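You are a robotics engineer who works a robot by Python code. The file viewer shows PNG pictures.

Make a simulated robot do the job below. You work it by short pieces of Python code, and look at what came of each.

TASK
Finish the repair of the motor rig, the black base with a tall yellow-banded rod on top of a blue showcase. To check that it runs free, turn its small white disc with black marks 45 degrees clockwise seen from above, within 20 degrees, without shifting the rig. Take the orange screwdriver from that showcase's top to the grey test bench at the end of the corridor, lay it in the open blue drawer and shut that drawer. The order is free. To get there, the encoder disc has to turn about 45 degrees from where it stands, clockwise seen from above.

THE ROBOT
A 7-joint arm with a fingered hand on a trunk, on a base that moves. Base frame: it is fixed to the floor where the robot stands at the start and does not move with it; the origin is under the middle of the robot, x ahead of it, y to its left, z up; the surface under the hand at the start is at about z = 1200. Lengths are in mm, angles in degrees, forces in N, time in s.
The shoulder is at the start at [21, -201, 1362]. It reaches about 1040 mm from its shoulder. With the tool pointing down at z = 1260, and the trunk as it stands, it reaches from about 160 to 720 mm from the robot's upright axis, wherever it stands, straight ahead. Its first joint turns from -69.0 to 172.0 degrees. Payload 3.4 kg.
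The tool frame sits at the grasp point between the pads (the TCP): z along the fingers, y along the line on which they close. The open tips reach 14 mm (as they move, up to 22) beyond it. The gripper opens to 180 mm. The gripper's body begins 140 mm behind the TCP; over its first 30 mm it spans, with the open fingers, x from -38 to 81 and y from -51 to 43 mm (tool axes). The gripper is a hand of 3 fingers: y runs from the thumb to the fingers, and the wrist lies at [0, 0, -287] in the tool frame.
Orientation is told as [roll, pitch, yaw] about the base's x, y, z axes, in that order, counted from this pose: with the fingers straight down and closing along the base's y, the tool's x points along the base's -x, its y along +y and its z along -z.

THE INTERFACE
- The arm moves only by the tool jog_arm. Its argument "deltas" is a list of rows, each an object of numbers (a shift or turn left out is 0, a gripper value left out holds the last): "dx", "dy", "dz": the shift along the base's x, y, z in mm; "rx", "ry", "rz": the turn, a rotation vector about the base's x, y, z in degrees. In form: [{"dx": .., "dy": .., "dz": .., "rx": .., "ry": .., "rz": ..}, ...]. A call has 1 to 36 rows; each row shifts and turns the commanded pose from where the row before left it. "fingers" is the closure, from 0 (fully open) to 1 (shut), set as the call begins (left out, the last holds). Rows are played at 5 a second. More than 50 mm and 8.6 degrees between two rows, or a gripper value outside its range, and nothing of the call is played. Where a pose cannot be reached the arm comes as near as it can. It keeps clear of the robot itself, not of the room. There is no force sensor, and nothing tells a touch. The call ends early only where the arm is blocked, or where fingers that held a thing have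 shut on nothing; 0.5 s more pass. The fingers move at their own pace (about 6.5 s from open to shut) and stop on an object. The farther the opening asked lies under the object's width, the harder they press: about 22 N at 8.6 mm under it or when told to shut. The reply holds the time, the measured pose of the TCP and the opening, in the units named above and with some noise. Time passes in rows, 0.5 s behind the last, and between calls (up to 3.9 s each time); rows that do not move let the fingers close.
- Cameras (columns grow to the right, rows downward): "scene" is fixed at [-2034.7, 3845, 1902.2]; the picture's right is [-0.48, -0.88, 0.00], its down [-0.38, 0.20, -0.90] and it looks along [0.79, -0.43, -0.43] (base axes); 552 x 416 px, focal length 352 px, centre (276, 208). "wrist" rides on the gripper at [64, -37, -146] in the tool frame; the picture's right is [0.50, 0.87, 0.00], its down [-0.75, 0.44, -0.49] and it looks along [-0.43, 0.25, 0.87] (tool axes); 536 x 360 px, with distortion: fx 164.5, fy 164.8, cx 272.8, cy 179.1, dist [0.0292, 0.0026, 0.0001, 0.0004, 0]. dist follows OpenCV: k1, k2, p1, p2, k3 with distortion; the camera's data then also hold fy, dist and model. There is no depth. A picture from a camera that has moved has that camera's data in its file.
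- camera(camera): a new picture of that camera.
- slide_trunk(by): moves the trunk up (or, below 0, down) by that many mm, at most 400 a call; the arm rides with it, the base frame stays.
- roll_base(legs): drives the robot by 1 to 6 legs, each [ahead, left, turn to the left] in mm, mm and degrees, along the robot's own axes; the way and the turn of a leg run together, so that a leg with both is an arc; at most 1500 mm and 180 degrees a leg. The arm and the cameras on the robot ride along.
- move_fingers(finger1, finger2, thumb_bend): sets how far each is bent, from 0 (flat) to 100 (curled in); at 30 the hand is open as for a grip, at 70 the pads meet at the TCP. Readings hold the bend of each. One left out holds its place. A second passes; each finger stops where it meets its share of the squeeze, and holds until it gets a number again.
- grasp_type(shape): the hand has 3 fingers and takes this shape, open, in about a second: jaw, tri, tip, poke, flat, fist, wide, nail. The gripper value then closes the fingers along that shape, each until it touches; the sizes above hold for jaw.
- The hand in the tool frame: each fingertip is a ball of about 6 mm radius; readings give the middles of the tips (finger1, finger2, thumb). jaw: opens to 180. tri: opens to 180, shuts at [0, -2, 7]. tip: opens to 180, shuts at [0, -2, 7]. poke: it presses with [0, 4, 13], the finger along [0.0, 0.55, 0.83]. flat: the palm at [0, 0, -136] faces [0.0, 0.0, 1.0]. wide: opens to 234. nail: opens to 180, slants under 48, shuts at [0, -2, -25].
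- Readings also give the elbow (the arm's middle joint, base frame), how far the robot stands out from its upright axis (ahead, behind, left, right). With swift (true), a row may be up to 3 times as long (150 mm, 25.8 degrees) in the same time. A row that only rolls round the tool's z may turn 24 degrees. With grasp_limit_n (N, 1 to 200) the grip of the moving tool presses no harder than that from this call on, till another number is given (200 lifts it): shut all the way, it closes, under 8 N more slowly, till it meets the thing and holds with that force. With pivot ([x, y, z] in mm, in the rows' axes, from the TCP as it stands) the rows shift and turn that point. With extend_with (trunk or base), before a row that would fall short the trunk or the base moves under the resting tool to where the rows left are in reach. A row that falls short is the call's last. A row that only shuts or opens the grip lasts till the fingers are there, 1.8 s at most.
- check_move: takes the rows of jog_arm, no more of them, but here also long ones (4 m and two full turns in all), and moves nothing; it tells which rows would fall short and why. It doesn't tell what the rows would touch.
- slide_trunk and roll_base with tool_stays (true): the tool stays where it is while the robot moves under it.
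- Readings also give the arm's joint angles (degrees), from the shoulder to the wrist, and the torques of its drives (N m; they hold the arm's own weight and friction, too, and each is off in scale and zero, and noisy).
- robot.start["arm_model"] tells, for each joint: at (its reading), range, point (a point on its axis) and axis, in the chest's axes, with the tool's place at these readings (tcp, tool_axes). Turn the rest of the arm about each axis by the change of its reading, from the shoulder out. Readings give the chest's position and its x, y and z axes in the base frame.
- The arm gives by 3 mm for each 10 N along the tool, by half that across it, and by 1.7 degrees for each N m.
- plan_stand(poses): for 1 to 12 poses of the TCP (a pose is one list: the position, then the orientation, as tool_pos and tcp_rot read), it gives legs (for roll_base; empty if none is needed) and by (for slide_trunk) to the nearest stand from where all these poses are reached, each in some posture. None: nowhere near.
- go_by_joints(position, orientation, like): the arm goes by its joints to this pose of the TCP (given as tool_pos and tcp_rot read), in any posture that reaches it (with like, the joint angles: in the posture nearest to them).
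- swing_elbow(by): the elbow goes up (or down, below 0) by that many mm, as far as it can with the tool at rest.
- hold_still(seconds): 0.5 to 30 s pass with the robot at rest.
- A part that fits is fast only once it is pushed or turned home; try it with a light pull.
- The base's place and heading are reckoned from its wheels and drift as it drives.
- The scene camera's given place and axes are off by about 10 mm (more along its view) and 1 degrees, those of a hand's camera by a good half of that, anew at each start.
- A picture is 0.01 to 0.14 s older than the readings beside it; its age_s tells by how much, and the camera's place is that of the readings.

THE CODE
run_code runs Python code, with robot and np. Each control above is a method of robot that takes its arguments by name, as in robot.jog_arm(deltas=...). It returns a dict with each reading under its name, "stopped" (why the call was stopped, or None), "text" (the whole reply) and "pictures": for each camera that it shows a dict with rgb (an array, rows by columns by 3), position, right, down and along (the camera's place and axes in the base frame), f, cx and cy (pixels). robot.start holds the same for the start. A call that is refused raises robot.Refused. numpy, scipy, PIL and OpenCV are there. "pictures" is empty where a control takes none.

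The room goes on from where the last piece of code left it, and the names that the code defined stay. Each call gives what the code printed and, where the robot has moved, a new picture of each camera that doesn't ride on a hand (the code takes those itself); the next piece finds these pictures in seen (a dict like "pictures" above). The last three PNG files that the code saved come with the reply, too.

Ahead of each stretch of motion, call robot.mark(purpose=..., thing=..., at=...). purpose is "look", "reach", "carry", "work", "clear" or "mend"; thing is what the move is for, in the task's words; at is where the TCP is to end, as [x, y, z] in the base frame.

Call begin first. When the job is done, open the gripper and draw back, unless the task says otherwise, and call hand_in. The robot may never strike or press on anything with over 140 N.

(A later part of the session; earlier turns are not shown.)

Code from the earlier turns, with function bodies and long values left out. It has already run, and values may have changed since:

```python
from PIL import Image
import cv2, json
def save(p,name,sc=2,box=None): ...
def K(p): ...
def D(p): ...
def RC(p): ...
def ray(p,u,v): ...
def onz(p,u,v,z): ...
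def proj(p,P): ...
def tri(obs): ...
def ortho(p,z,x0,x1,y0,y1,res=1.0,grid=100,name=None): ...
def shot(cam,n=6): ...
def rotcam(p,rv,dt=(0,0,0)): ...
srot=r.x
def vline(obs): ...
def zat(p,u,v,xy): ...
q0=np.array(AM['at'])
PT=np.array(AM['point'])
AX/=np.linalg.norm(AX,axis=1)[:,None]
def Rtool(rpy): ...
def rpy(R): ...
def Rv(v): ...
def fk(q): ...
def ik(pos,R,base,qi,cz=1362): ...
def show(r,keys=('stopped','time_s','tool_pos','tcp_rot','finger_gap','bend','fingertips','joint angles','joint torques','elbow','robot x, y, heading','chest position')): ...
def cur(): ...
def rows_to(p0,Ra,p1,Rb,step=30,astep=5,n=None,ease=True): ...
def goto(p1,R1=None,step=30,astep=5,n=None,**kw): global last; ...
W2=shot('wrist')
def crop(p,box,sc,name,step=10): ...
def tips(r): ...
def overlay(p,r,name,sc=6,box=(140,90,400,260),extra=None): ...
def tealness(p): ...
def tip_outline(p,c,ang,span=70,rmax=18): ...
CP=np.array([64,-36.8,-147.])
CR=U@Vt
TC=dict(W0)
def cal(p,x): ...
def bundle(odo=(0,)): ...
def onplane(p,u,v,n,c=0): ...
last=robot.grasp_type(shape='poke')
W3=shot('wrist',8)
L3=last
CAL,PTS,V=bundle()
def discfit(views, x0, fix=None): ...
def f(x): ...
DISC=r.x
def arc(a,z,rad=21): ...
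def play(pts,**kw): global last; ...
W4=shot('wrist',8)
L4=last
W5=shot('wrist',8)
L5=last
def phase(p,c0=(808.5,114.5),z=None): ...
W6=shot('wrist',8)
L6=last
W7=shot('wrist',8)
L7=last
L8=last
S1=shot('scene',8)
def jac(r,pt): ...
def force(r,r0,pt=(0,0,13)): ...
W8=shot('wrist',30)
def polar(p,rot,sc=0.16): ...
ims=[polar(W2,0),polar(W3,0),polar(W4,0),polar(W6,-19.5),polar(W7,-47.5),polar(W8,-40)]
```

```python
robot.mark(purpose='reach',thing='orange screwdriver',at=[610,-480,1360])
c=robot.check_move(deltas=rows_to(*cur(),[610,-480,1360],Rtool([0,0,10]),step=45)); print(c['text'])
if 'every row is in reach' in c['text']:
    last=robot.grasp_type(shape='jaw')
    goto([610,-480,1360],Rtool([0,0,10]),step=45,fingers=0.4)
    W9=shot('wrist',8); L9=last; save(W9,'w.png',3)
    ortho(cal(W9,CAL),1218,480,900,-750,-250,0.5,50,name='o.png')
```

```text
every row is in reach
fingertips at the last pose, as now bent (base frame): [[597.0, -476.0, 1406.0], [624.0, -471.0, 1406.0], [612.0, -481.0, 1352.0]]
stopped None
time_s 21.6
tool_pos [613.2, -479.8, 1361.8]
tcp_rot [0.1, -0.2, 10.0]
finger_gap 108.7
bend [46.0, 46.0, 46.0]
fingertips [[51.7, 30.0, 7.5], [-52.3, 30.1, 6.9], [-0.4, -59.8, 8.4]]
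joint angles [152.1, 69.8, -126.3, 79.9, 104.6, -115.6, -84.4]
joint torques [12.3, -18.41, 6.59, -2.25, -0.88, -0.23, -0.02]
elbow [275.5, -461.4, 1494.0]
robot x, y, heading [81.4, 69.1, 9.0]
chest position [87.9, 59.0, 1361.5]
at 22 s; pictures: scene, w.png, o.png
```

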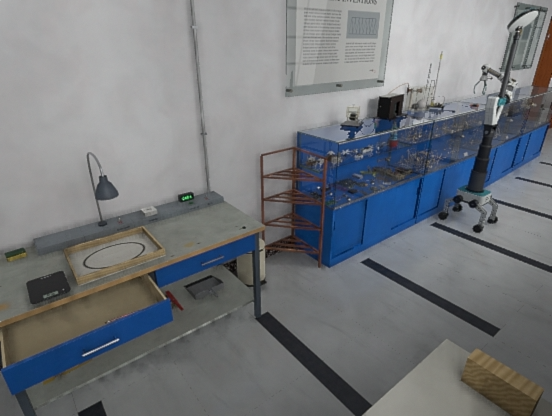

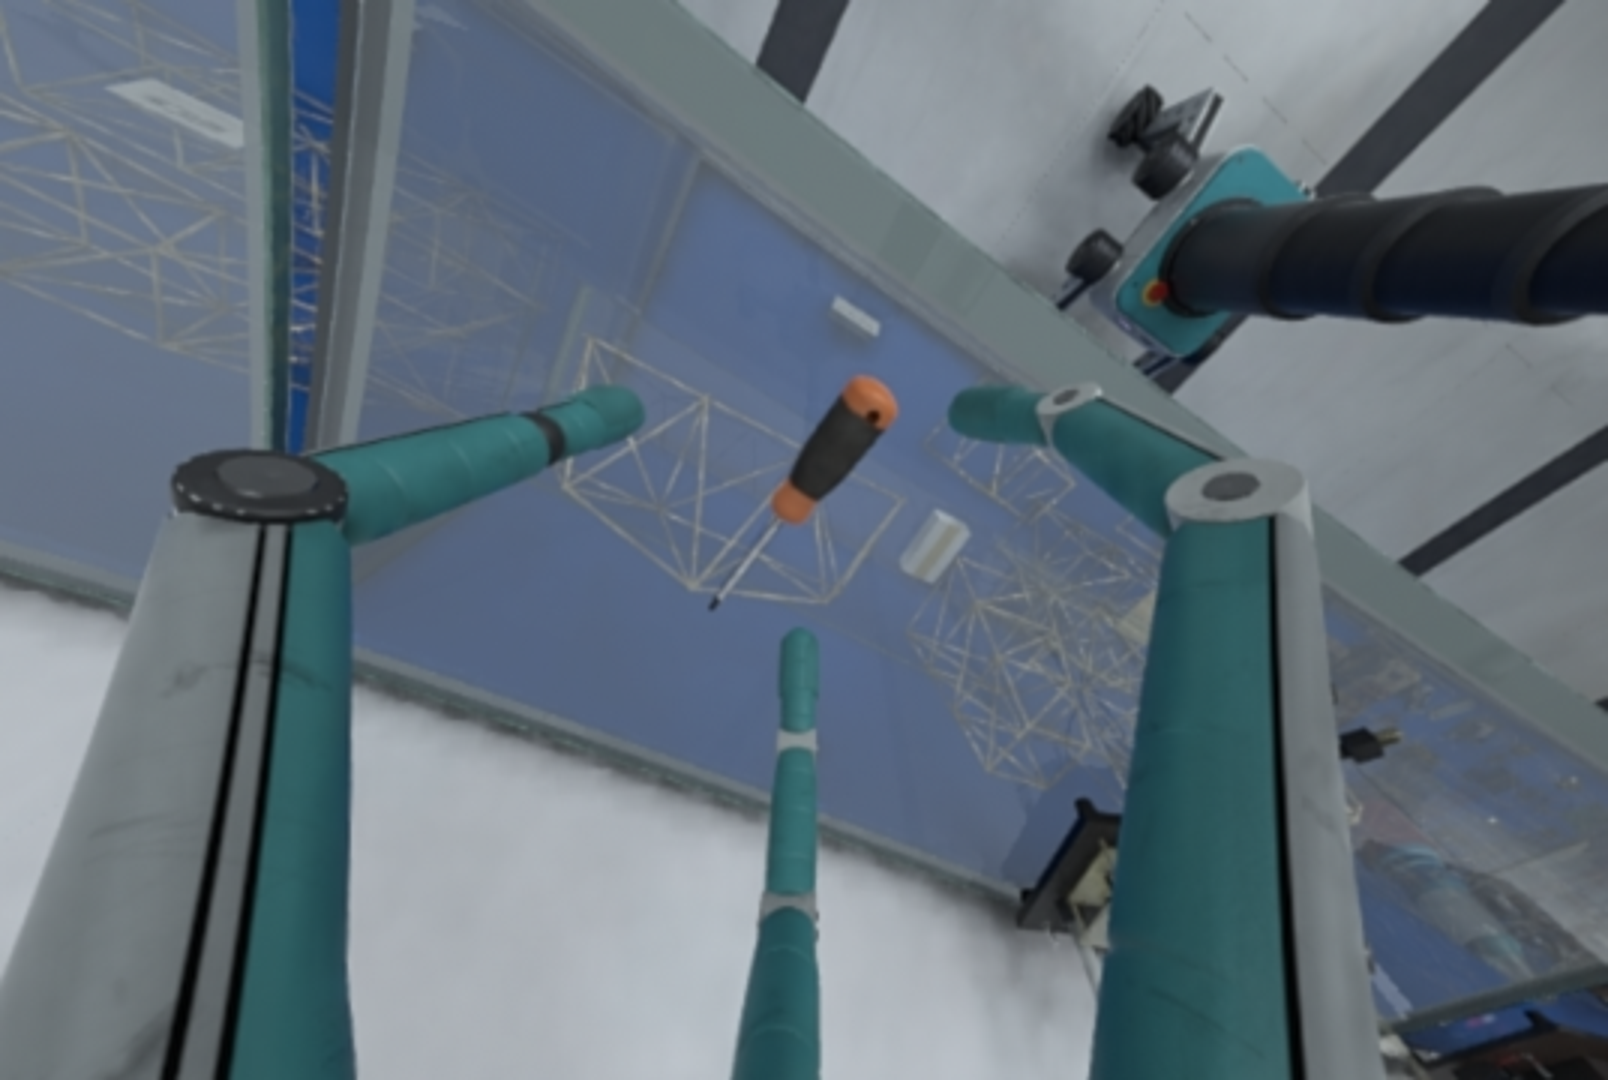

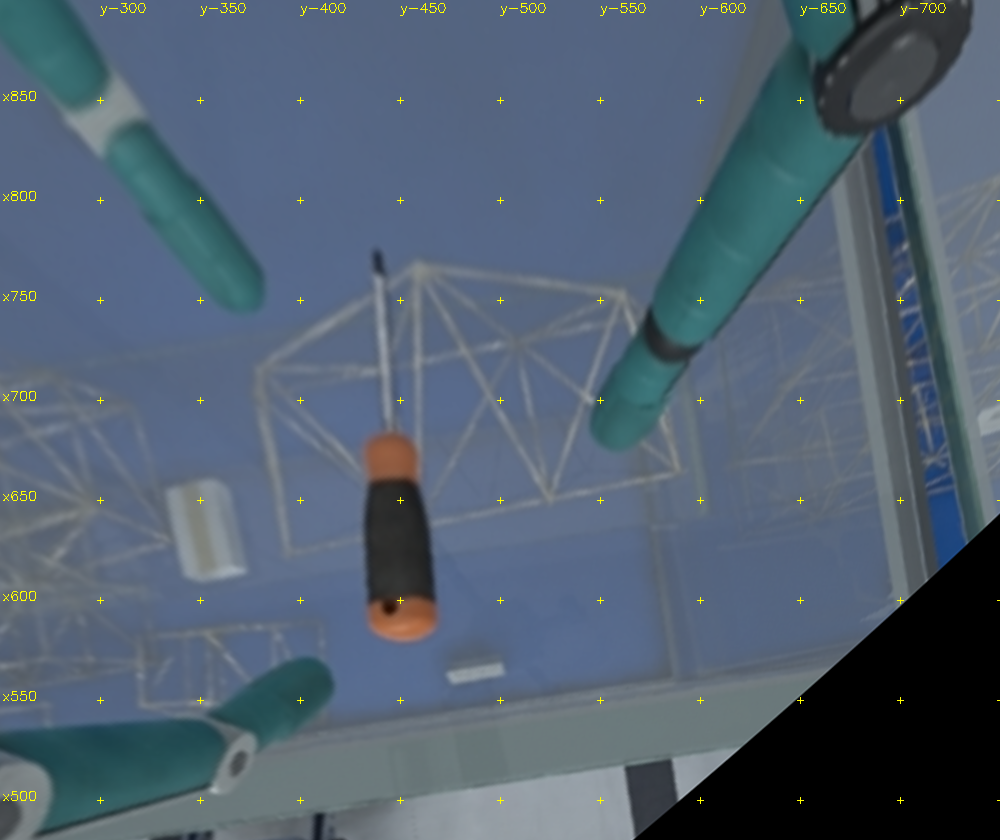

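```python
robot.mark(purpose='reach',thing='orange screwdriver',at=[626,-441,1268])
goto([626,-441,1268],Rtool([0,0,3.7]),step=28,fingers=0.47)
W10=shot('wrist',8); L10=last
crop(W9,(220,110,320,210),9,'a.png'); crop(W10,(190,110,320,240),8,'b.png')
ortho(cal(W10,CAL),1218,540,820,-600,-300,0.3,50,name='o.png')
```

```text
stopped None
time_s 23.4
tool_pos [627.4, -440.0, 1267.0]
tcp_rot [0.3, 0.0, 3.9]
finger_gap 95.3
bend [49.0, 49.0, 49.0]
fingertips [[46.0, 26.8, 7.1], [-45.5, 27.4, 6.6], [0.4, -53.8, 7.2]]
joint angles [145.1, 75.8, -126.1, 92.8, 102.8, -106.9, -70.4]
joint torques [12.09, -16.37, 7.84, -2.71, -0.86, -0.14, -0.14]
elbow [272.2, -480.7, 1448.9]
robot x, y, heading [81.5, 69.1, 9.0]
chest position [87.9, 59.1, 1361.5]
at 23 s; pictures: scene, a.png, b.png, o.png
```

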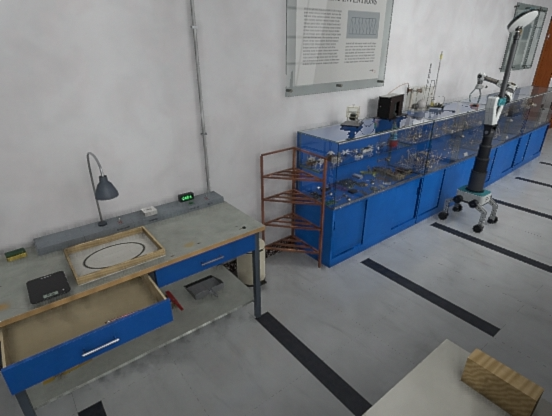

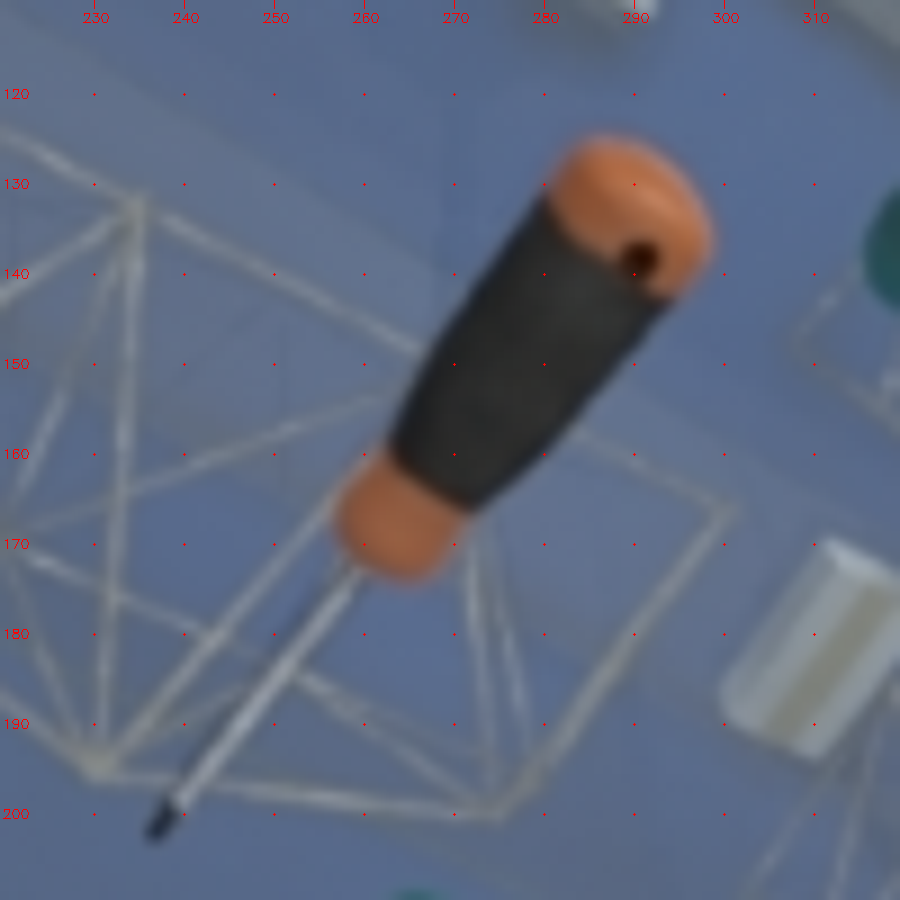

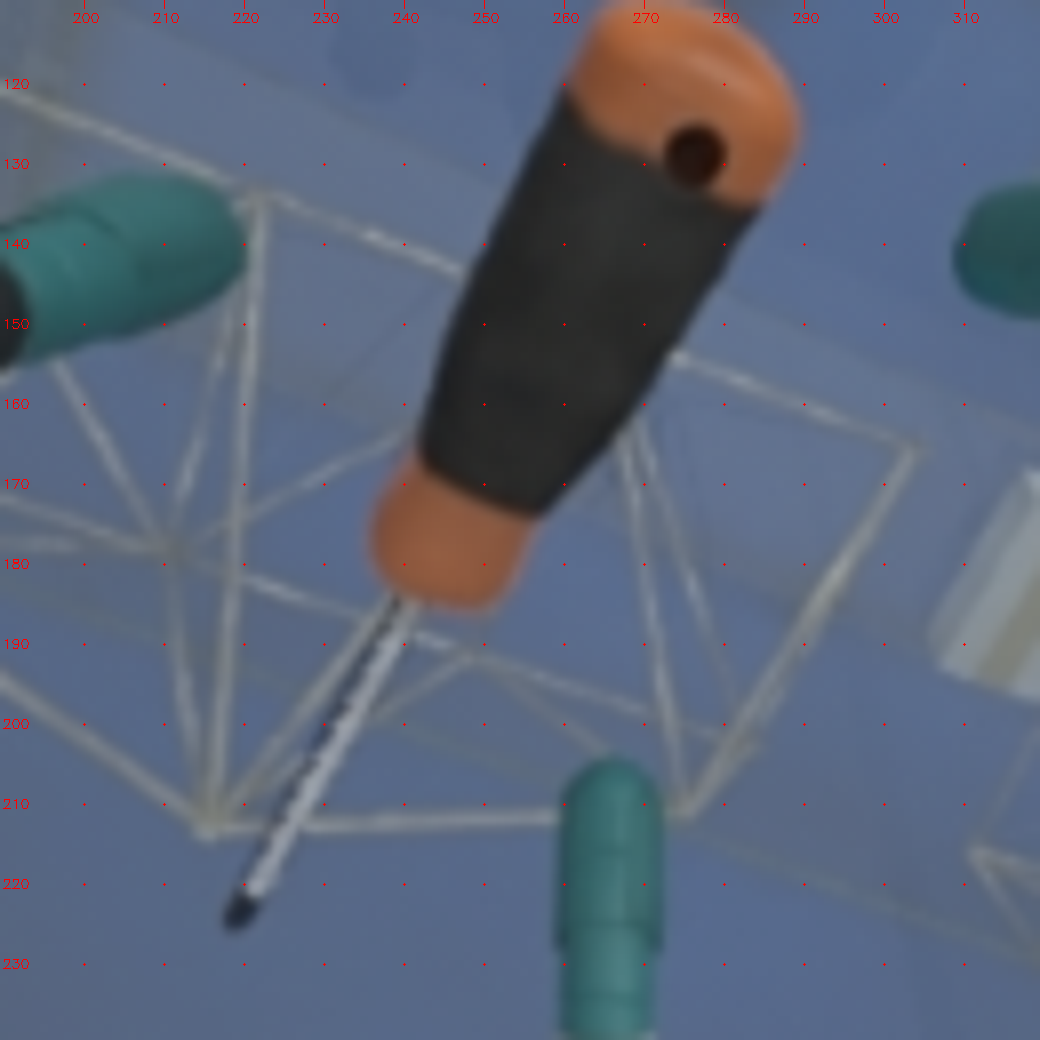

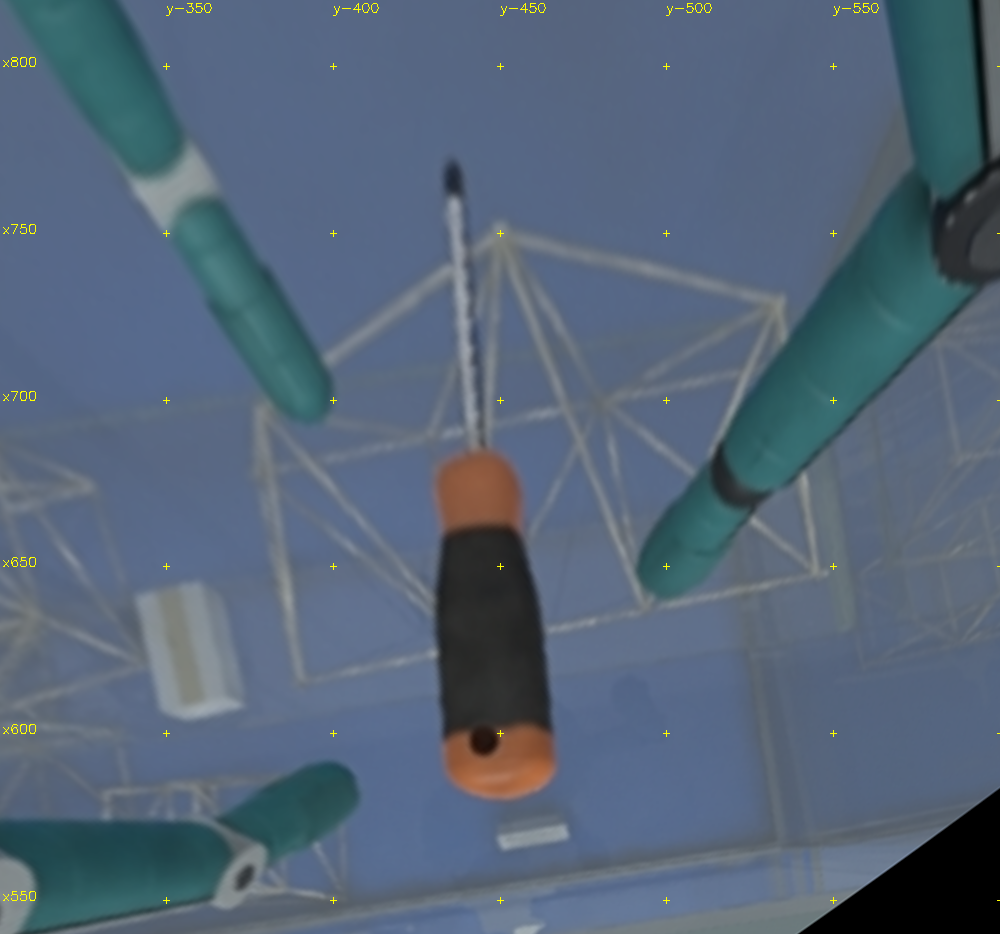

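```python
a,b=cal(W9,CAL),cal(W10,CAL)
print('hole',tri([(a,290.4,138.5),(b,276.2,129)]))
print('tip',tri([(a,237.3,201),(b,219.3,223.4)]))
print('neck',tri([(a,266.7,163.2),(b,249.5,171.8)]))
print('plug',tri([(a,1362/3-.5,745/3-.5),(V[2],250.2,10.5),(V[1],135.2,73.5)]))
print('cable',tri([(V[2],294.3,143),(V[1],159,176)]))
print('foot',tri([(a,1083/3-.5,800/3-.5),(V[0],175.5,193)]))
ortho(a,1216,560,800,-520,-380,0.25,20,name='a.png');ortho(b,1216,560,800,-520,-380,0.25,20,name='b.png')
```

```text
hole (array([ 596.4, -446.2, 1224.1]), [0.4, 0.4])
tip (array([ 780.2, -434.5, 1204.1]), [0.8, 0.8])
neck (array([ 663.2, -443.7, 1212.6]), [2.0, 2.0])
plug (array([ 538.9,   73.2, 1206.2]), [0.5, 0.6, 0.6])
cable (array([ 727.1,  181.2, 1203.6]), [0.2, 0.2])
foot (array([ 760. ,   47.3, 1145.6]), [15.1, 15.1])
at 23 s; pictures: a.png, b.png
```

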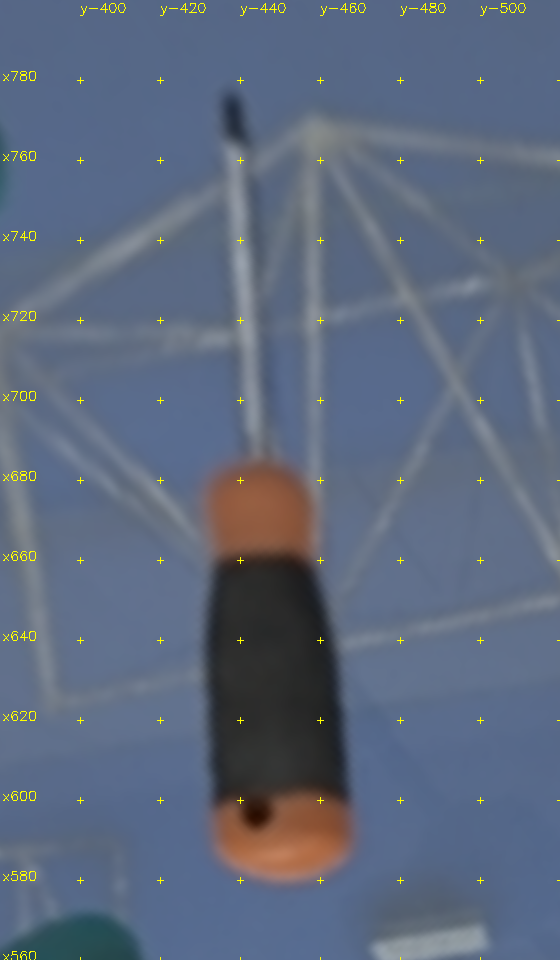

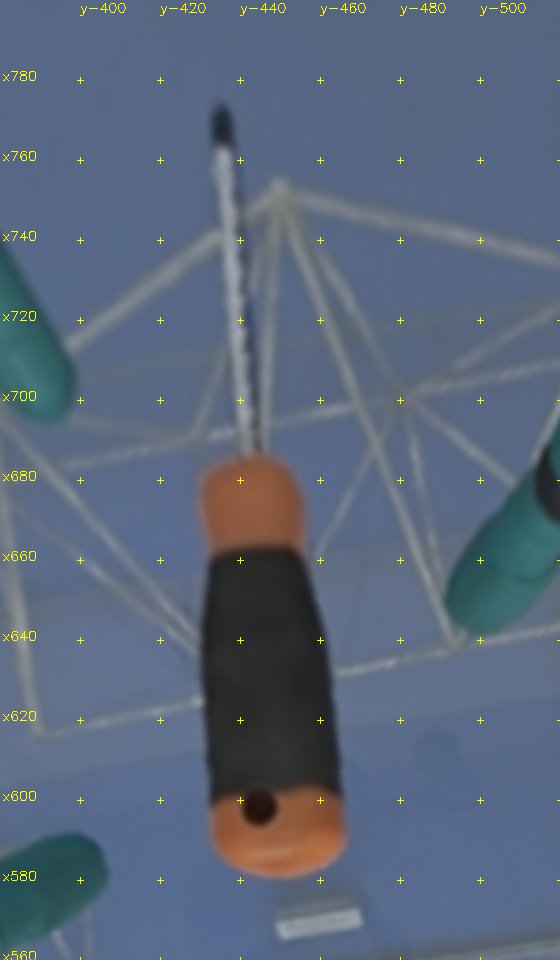

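```python
robot.mark(purpose='reach',thing='orange screwdriver',at=[625.5,-440,1216.5])
goto([625.5,-440,1216.5],Rtool([0,0,4.4]),n=5); La=last
print(force(last,L10))
last=robot.jog_arm(deltas=[{'dz':0}]*2,fingers=1.0,grasp_limit_n=16); show(last); print(last['text'])
W11=shot('wrist',6); L11=last; crop(W11,(170,80,350,270),6,'a.png'); print(tips(last))
```

```text
stopped None
time_s 24.9
tool_pos [622.7, -441.4, 1216.7]
tcp_rot [-0.4, 0.2, 4.4]
finger_gap 95.3
bend [49.0, 49.0, 49.0]
fingertips [[46.0, 26.8, 7.1], [-45.5, 27.4, 6.6], [0.4, -53.8, 7.2]]
joint angles [141.3, 79.6, -126.5, 97.5, 99.4, -103.0, -69.6]
joint torques [12.56, -16.25, 8.26, -2.44, -0.97, -0.08, -0.05]
elbow [264.3, -487.6, 1424.1]
robot x, y, heading [81.4, 69.1, 9.0]
chest position [87.9, 59.2, 1361.5]
[-0.2  0.1 -0.8]
stopped None
time_s 27.9
tool_pos [623.0, -440.9, 1216.6]
tcp_rot [-0.4, 0.2, 4.4]
finger_gap 36.9
bend [63.0, 63.0, 62.0]
fingertips [[18.7, 13.4, 6.0], [-19.6, 12.3, 6.8], [-0.1, -23.2, 6.6]]
joint angles [141.2, 79.5, -126.5, 97.5, 99.5, -103.0, -69.6]
joint torques [12.19, -17.19, 8.33, -2.18, -0.94, -0.1, -0.05]
elbow [264.3, -487.6, 1424.1]
robot x, y, heading [81.4, 69.1, 9.0]
chest position [88.0, 59.1, 1361.5]
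time_s: 27.9
tool_pos: [623.0, -440.9, 1216.6]
tcp_rot: [-0.4, 0.2, 4.4]
finger_gap: 36.9
shape: jaw
bend: [63.0, 63.0, 62.0]
fingertips: [[18.7, 13.4, 6.0], [-19.6, 12.3, 6.8], [-0.1, -23.2, 6.6]]
joint angles: [141.2, 79.5, -126.5, 97.5, 99.5, -103.0, -69.6]
joint torques: [12.19, -17.19, 8.33, -2.18, -0.94, -0.1, -0.05]
elbow: [264.3, -487.6, 1424.1]
joints allow a turn about the tool's z of: [240.0, -100.0]
trunk travel left (down, up): [-467.0, 75.0]
robot x, y, heading: [81.4, 69.1, 9.0]
stands out: [525.0, 291.0, 266.0, 659.0]
chest position: [88.0, 59.1, 1361.5]
chest axes: [[0.9885, 0.1512, -0.0048], [-0.1512, 0.9885, 0.0065], [0.0058, -0.0057, 1.0]]
[[ 603.3 -429.  1210.6]
 [ 641.6 -427.2 1209.6]
 [ 624.9 -464.1 1210.2]]
at 28 s; pictures: scene, a.png
```

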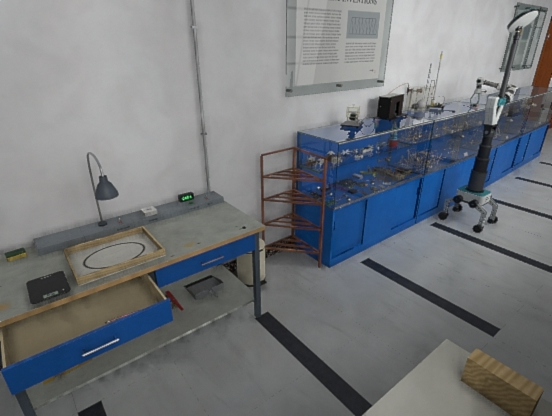

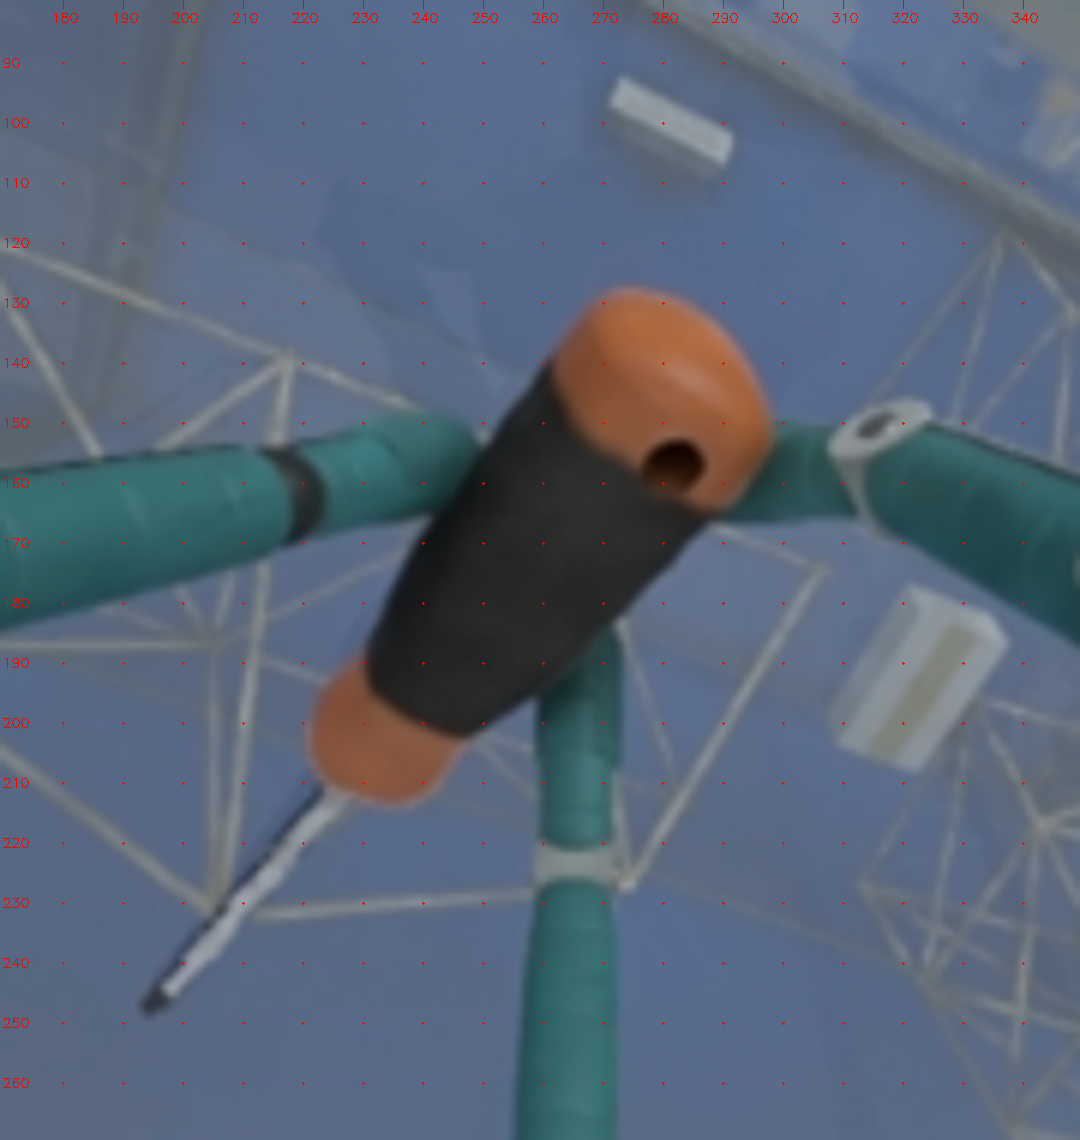

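```python
tc=cal(TC,CAL)
def axpt(p,e1,e2,rad):
    o,d1=ray(p,*e1);o,d2=ray(p,*e2); h=np.arccos(d1@d2)/2; m=(d1+d2)/np.linalg.norm(d1+d2); return o+m*rad/np.sin(h),np.degrees(h)
for name,p,e in (('W10',b,[((260,121),(284.5,135.5)),((241.7,166.5),(257.3,174))]),('W11',cal(W11,CAL),[((261.5,139.3),(289,164.5)),((230.3,189.5),(247.3,202.5))])):
    print(name,axpt(p,*e[0],16.5),axpt(p,*e[1],11.7))
print('tip in tool',onplane(tc,195.3,246.3,[0,1,0],-5), onplane(tc,195.3,246.3,[0,1,0],-10))
for z in (1225,1230,1235,1240): print(z,onz(cal(W11,CAL),281.7,157.5,z))
for z in (1202,1210,1220): print(z,onz(cal(W11,CAL),195.3,246.3,z))
ortho(cal(W11,CAL),1218,540,820,-560,-340,0.3,20,name='o.png')
```

```text
W10 (array([ 601.1, -448.2, 1210.3]), np.float64(4.652769528315959)) (array([ 665.8, -442.2, 1206.4]), np.float64(2.938739183472053))
W11 (array([ 602.4, -444.1, 1218.7]), np.float64(6.336495137453206)) (array([ 669.4, -446.1, 1209.8]), np.float64(3.599711348185787))
tip in tool [-1051.2    -5.    641.7] [-815.2  -10.   475.9]
1225 [ 601.5 -438.  1225. ]
1230 [ 600.1 -439.4 1230. ]
1235 [ 598.6 -440.7 1235. ]
1240 [ 597.1 -442.1 1240. ]
1202 [ 784.  -453.3 1202. ]
1210 [ 772.7 -454.3 1210. ]
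1220 [ 758.6 -455.6 1220. ]
at 28 s; pictures: o.png
```

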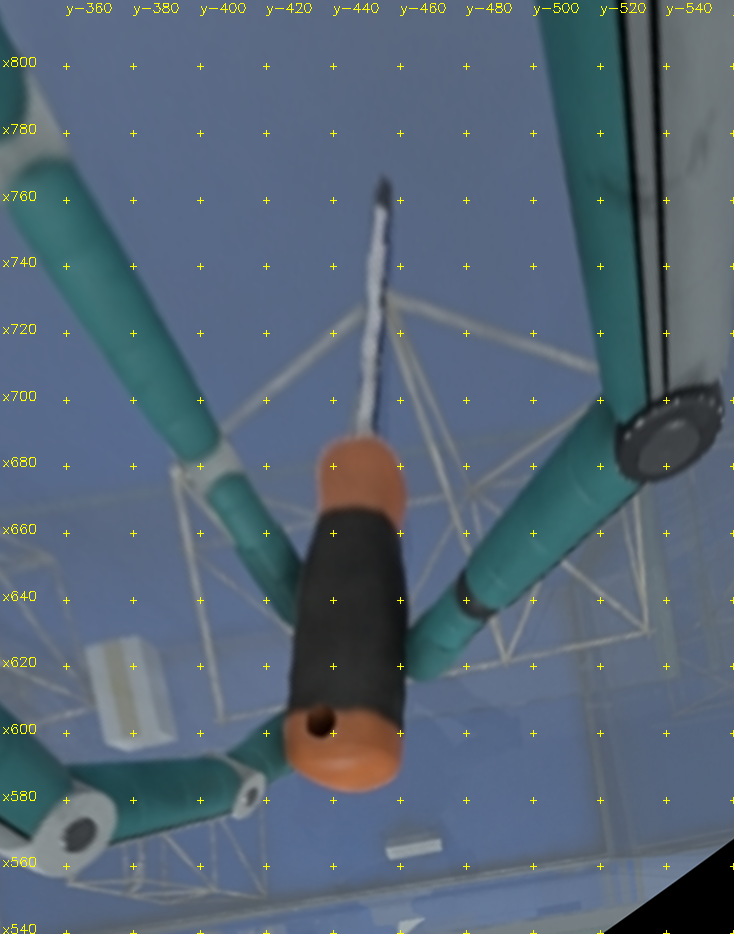

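```python
robot.mark(purpose='carry',thing='orange screwdriver',at=(cur()[0]+[-10,10,70]).tolist())
play([[0,0,0],[0,0,6],[0,0,18],[-2,2,36],[-6,6,56],[-10,10,70]])
W12=shot('wrist',6); L12=last; crop(W12,(170,80,350,270),6,'a.png')
S2=shot('scene',10); crop(S2,(0,215,280,416),6,'b.png',20)
```

```text
stopped None
time_s 29.4
tool_pos [613.1, -431.7, 1287.6]
tcp_rot [-0.4, 0.1, 4.4]
finger_gap 36.5
bend [64.0, 63.0, 62.0]
fingertips [[18.0, 11.2, 6.5], [-19.2, 11.0, 5.9], [-0.6, -23.9, 6.5]]
joint angles [144.3, 76.7, -120.9, 95.4, 102.9, -110.9, -68.0]
joint torques [12.82, -17.12, 7.89, -2.68, -0.89, -0.22, -0.06]
elbow [270.1, -477.5, 1447.2]
robot x, y, heading [81.5, 69.1, 9.0]
chest position [87.9, 59.2, 1361.5]
tips [[ 594.3 -422.  1281.1]
 [ 631.4 -419.3 1281.6]
 [ 615.5 -455.5 1281.3]]
at 29 s; pictures: scene, a.png, b.png
```

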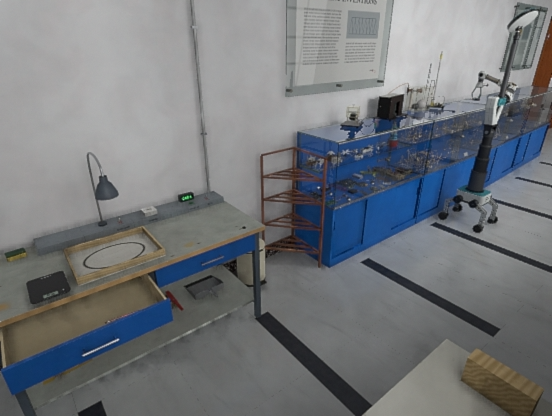

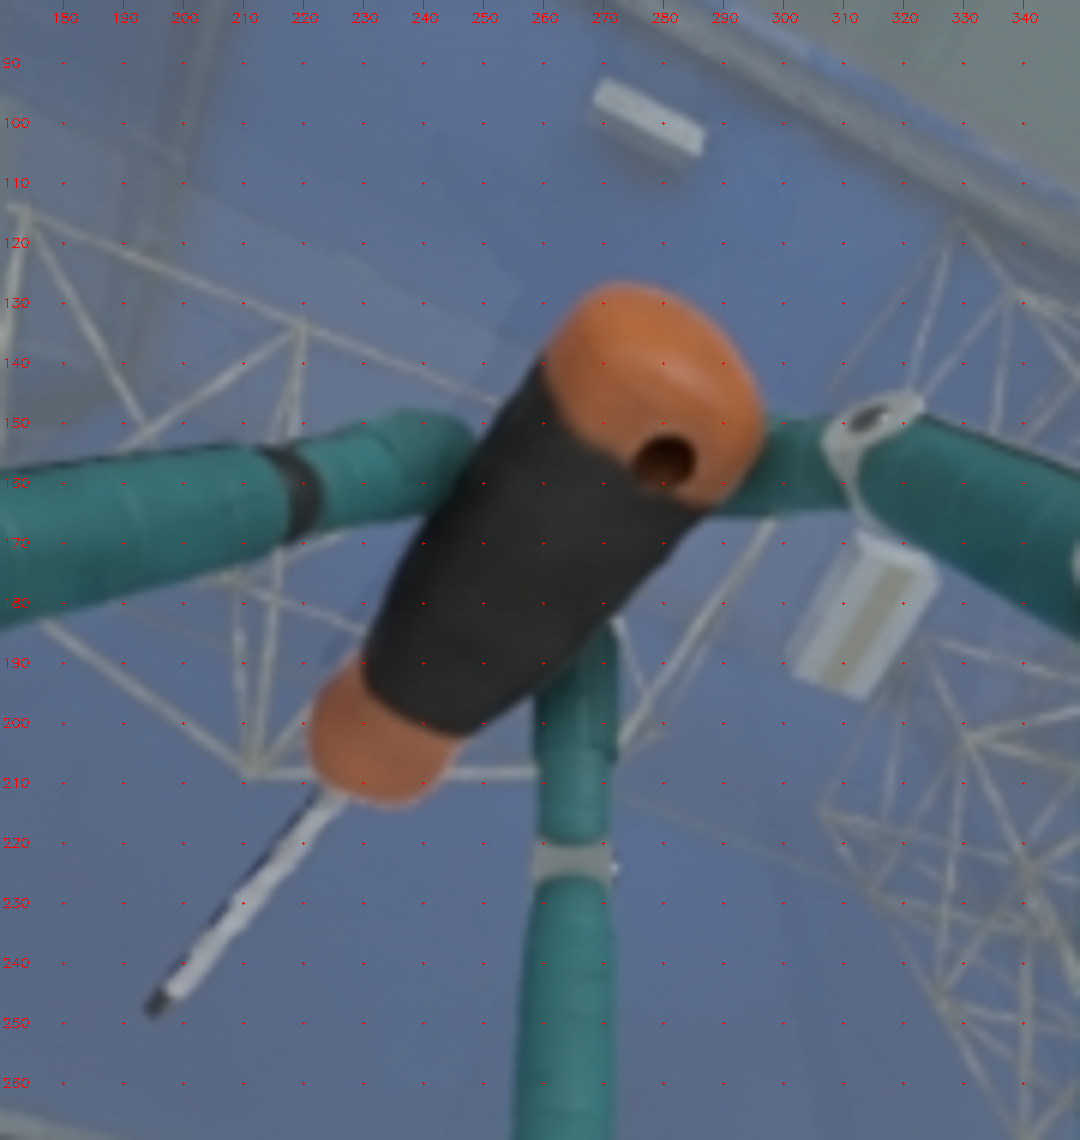

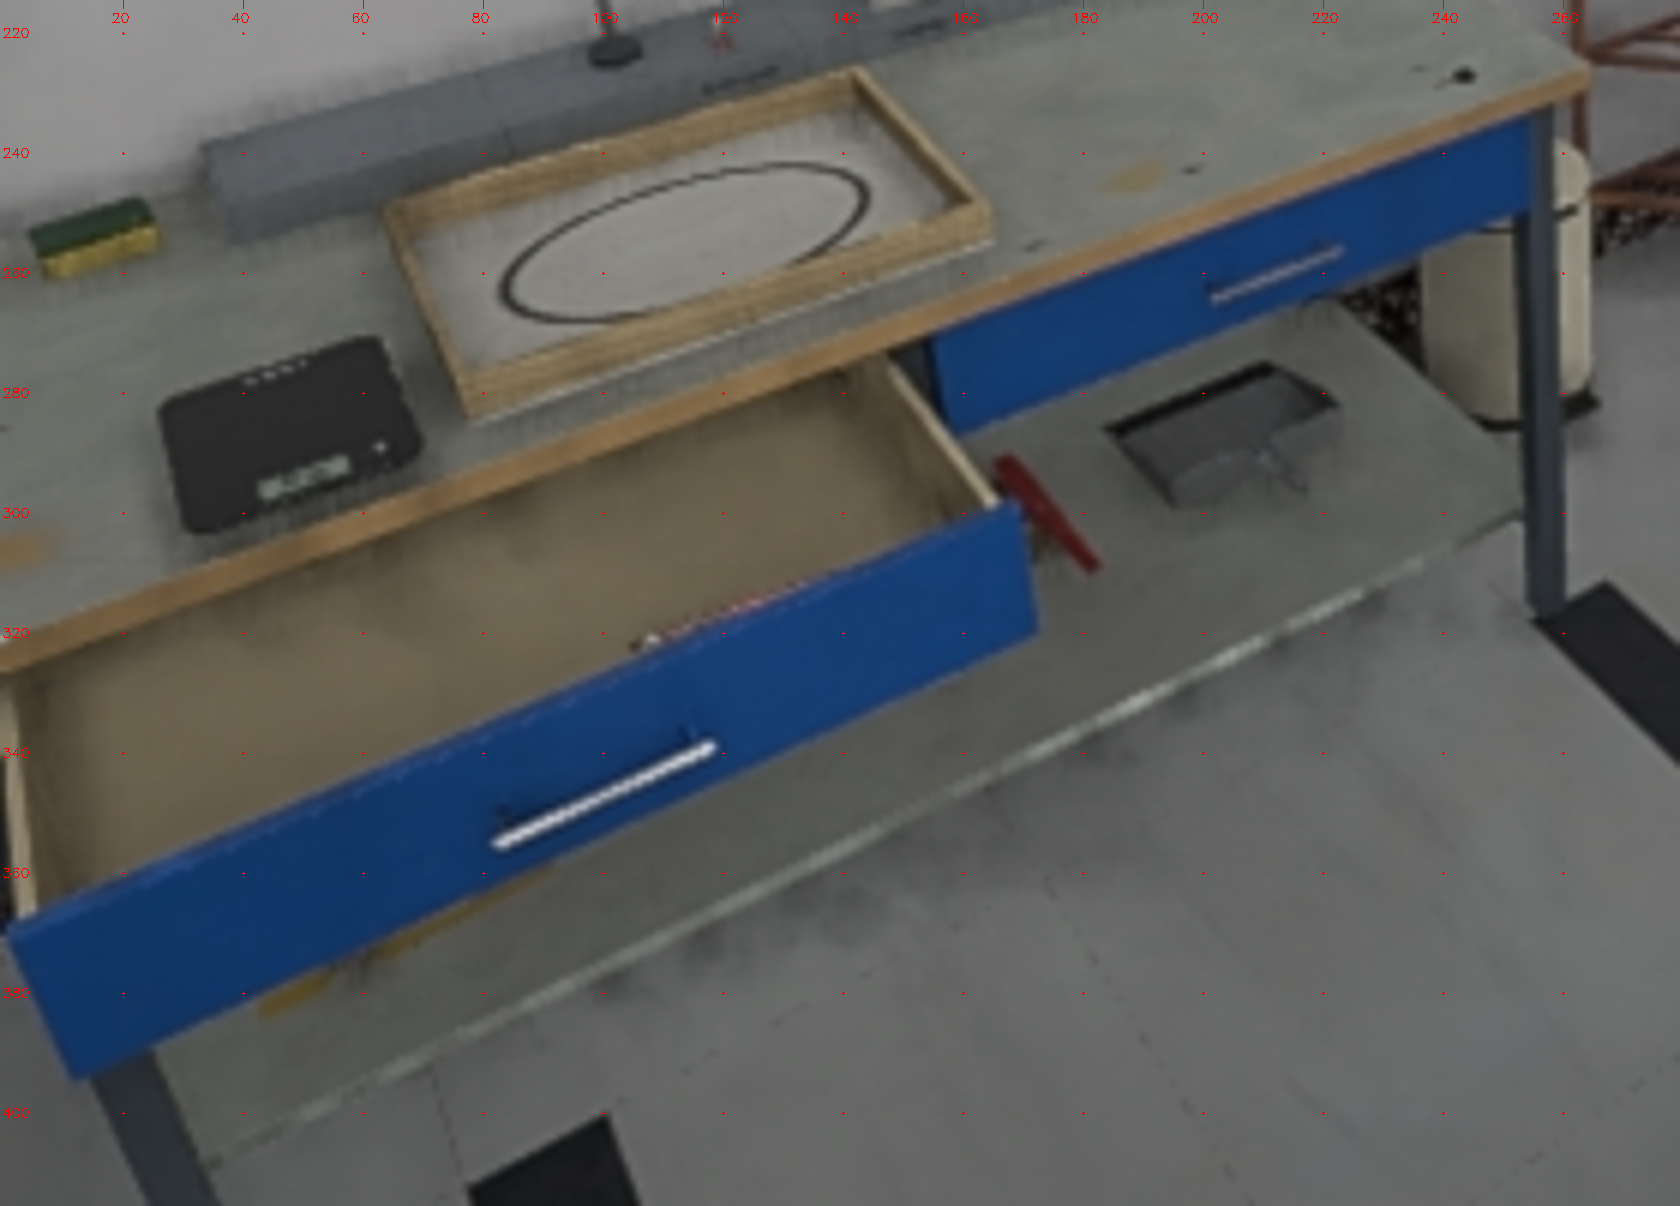

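```python
Sc=rotcam(S2,srot)
e=[onz(V[1],u/3,v/3,1200) for u,v in [(480,0),(850,262),(1130,447),(1600,757)]]; print(e, np.degrees(np.arctan2(e[0][0]-e[2][0],e[2][1]-e[0][1])))
TH=8.5; RR=Rv([0,0,TH])
def room(P): return np.array(P)@RR
def base(P): return RR@np.array(P,float)
print('showcase edge',[room(x) for x in e])
print('robot',room([81.5,69.1,0]),'tcp',room(last['tool_pos']))
print('showcase floor',room(onz(Sc,990/3,800/3,0)),room(onz(Sc,1300/3,642/3,0)))
print('rack foot',room(onz(Sc,960/3,800/3,0)))
leg=room(onz(Sc,257.5,318,0)); print('leg',leg)
n=RR[:,0]
print('leg top',room(onplane(Sc,256,233,n,leg[0])))
print('closed drawer',[room(onplane(Sc,u,v,n,leg[0]-5)) for u,v in [(155,271),(159.5,286.5),(254.5,234),(254,250)]])
for z in (780,800,820): print('top',z,[room(onz(Sc,u,v,z)) for u,v in [(264,226),(0,322.5),(140,271)]])
for z in (740,760,780):
    print('drawer front top',z,[room(onz(Sc,u,v,z)) for u,v in [(169.5,298.5),(1.5,370.5)]]); A=room(onz(Sc,85,335,z))[0]
    print('  bottom',[room(onplane(Sc,u,v,n,A)) for u,v in [(172.7,319.5),(12,394.5)]],'handle',[room(onplane(Sc,u,v,n,A-30)) for u,v in [(82,355),(118.5,339)]])
    print('  thing',[room(onz(Sc,u,v,z-100)) for u,v in [(105,322),(135,311)]])
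for z in (700,750,800,900): print('table',z,[room(onz(Sc,u/3,v/3,z)) for u,v in [(1340,1018),(1090,1245)]])
lb=room(onz(Sc,102,223,860)); print('lamp base',lb,'shade',room(onplane(Sc,320/3,590/3,RR[:,1],lb[1])),room(onplane(Sc,268/3,458/3,RR[:,1],lb[1])))
print('cam',room(Sc['position']))
```

```text
[array([ 416.8,   71.4, 1200. ]), array([ 382. ,  297.5, 1200. ]), array([ 341.3,  550.1, 1200. ]), array([ 248.4, 1215.1, 1200. ])] 8.962226932952664
showcase edge [array([ 422.8,    9. , 1200. ]), array([ 421.8,  237.8, 1200. ]), array([ 418.9,  493.6, 1200. ]), array([ 425.3, 1165.1, 1200. ])]
robot [90.8 56.3  0. ] tcp [ 542.6 -517.6 1287.6]
showcase floor [ 413.2 1997.1   -0. ] [428.4 169.8   0. ]
rack foot [ 470.5 2071.6    0. ]
leg [ 272.6 2929.     0. ]
leg top [ 272.6 2925.9  739.6]
closed drawer [array([ 267.6, 3622.9,  734.5]), array([ 267.6, 3612.5,  622. ]), array([ 267.6, 2941.6,  739.5]), array([ 267.6, 2948.9,  616.7])]
top 780 [array([ 259.2, 2868.4,  780. ]), array([ 238.5, 4323.7,  780. ]), array([ 250.3, 3705.6,  780. ])]
top 800 [array([ 228.8, 2890.5,  800. ]), array([ 208.5, 4319.8,  800. ]), array([ 220.1, 3712.7,  800. ])]
top 820 [array([ 198.5, 2912.5,  820. ]), array([ 178.5, 4315.9,  820. ]), array([ 189.9, 3719.8,  820. ])]
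drawer front top 740 [array([ -13.6, 3654.6,  740. ]), array([ -22., 4342.,  740.])]
  bottom [array([ -20.2, 3656.9,  609.8]), array([ -20.2, 4343.8,  602. ])] handle [array([ -50.2, 4076.5,  668.3]), array([ -50.2, 3924. ,  666.3])]
  thing [array([ 135.3, 3940.2,  640. ]), array([ 124.4, 3796.4,  640. ])]
drawer front top 760 [array([ -38.2, 3662.3,  760. ]), array([ -46.5, 4337.9,  760. ])]
  bottom [array([ -44.7, 3664.6,  632. ]), array([ -44.7, 4339.7,  624.4])] handle [array([ -74.7, 4077. ,  690. ]), array([ -74.7, 3927.2,  688. ])]
  thing [array([ 110.3, 3942.8,  660. ]), array([  99.5, 3801.2,  660. ])]
drawer front top 780 [array([ -62.8, 3670. ,  780. ]), array([ -71. , 4333.8,  780. ])]
  bottom [array([ -69.2, 3672.3,  654.3]), array([ -69.2, 4335.6,  646.8])] handle [array([ -99.2, 4077.5,  711.7]), array([ -99.2, 3930.3,  709.8])]
  thing [array([  85.2, 3945.4,  680. ]), array([  74.7, 3806.1,  680. ])]
table 700 [array([-988.5, 2767.7,  700. ]), array([-989.8, 3345.2,  700. ])]
table 750 [array([-1007.4,  2823.3,   750. ]), array([-1008.7,  3376.8,   750. ])]
table 800 [array([-1026.4,  2878.8,   800. ]), array([-1027.6,  3408.3,   800. ])]
table 900 [array([-1064.3,  2990. ,   900. ]), array([-1065.4,  3471.4,   900. ])]
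lamp base [ 794.9 3748.1  860. ] shade [ 474.5 3748.1 1151.6] [ 684.7 3748.1 1344.7]
cam [-1444.   4103.5  1902.2]
at 29 s; pictures: none, as the robot has not moved
```

```python
tg=base([91+400,56-150,1310])
c=robot.check_move(deltas=rows_to(*cur(),tg,Rtool([0,0,4.4]),step=35)); print(c['text'])
if 'every row is in reach' in c['text']:
    robot.mark(purpose='carry',thing='orange screwdriver',at=tg.tolist())
    goto(tg,Rtool([0,0,4.4]),step=35)
    W13=shot('wrist',4); save(W13,'a.png',2)
    if not last['stopped'] and last['finger_gap']>33:
        robot.mark(purpose='carry',thing='orange screwdriver',at=base([-40,2566,1310]).tolist())
        last=robot.roll_base(legs=[[-520,1330,0],[0,1330,0]]); print(last['text'])
        W14=shot('wrist',6); L14=last; save(W14,'w.png',3); S3=shot('scene',6); save(S3,'s.png',3)
```

```text
every row is in reach
fingertips at the last pose, as now bent (base frame): [[481.0, -11.0, 1303.0], [518.0, -8.0, 1303.0], [502.0, -44.0, 1302.0]]
stopped None
time_s 32.8
tool_pos [498.7, -20.4, 1309.6]
tcp_rot [0.1, 0.0, 4.3]
finger_gap 36.9
bend [64.0, 64.0, 61.0]
fingertips [[17.9, 8.3, 5.9], [-20.3, 8.9, 6.0], [-0.4, -25.1, 7.0]]
joint angles [146.2, 45.1, -111.5, 125.3, 132.4, -86.7, -14.3]
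joint torques [13.71, -5.4, 5.65, -7.11, -1.0, -0.13, -0.07]
elbow [344.1, -348.8, 1597.6]
robot x, y, heading [81.5, 69.1, 9.0]
chest position [87.8, 62.8, 1360.3]
time_s: 46.3
tool_pos: [-376.7, 2488.3, 1309.4]
tcp_rot: [0.4, -0.3, 4.4]
finger_gap: 37.9
shape: jaw
bend: [64.0, 64.0, 61.0]
fingertips: [[17.9, 8.3, 5.9], [-20.3, 8.9, 6.0], [-0.6, -25.8, 5.9]]
joint angles: [146.3, 45.6, -111.5, 125.6, 132.2, -86.6, -14.5]
joint torques: [13.62, -6.34, 5.6, -7.43, -0.89, -0.11, -0.1]
elbow: [-534.3, 2155.5, 1597.6]
trunk travel left (down, up): [-467.0, 76.0]
robot x, y, heading: [-788.9, 2578.4, 8.7]
stands out: [465.0, 277.0, 260.0, 539.0]
chest position: [-786.9, 2573.6, 1361.3]
chest axes: [[0.9884, 0.1521, -0.0051], [-0.1521, 0.9884, 0.0038], [0.0056, -0.003, 1.0]]
at 46 s; pictures: scene, a.png, w.png, s.png
```

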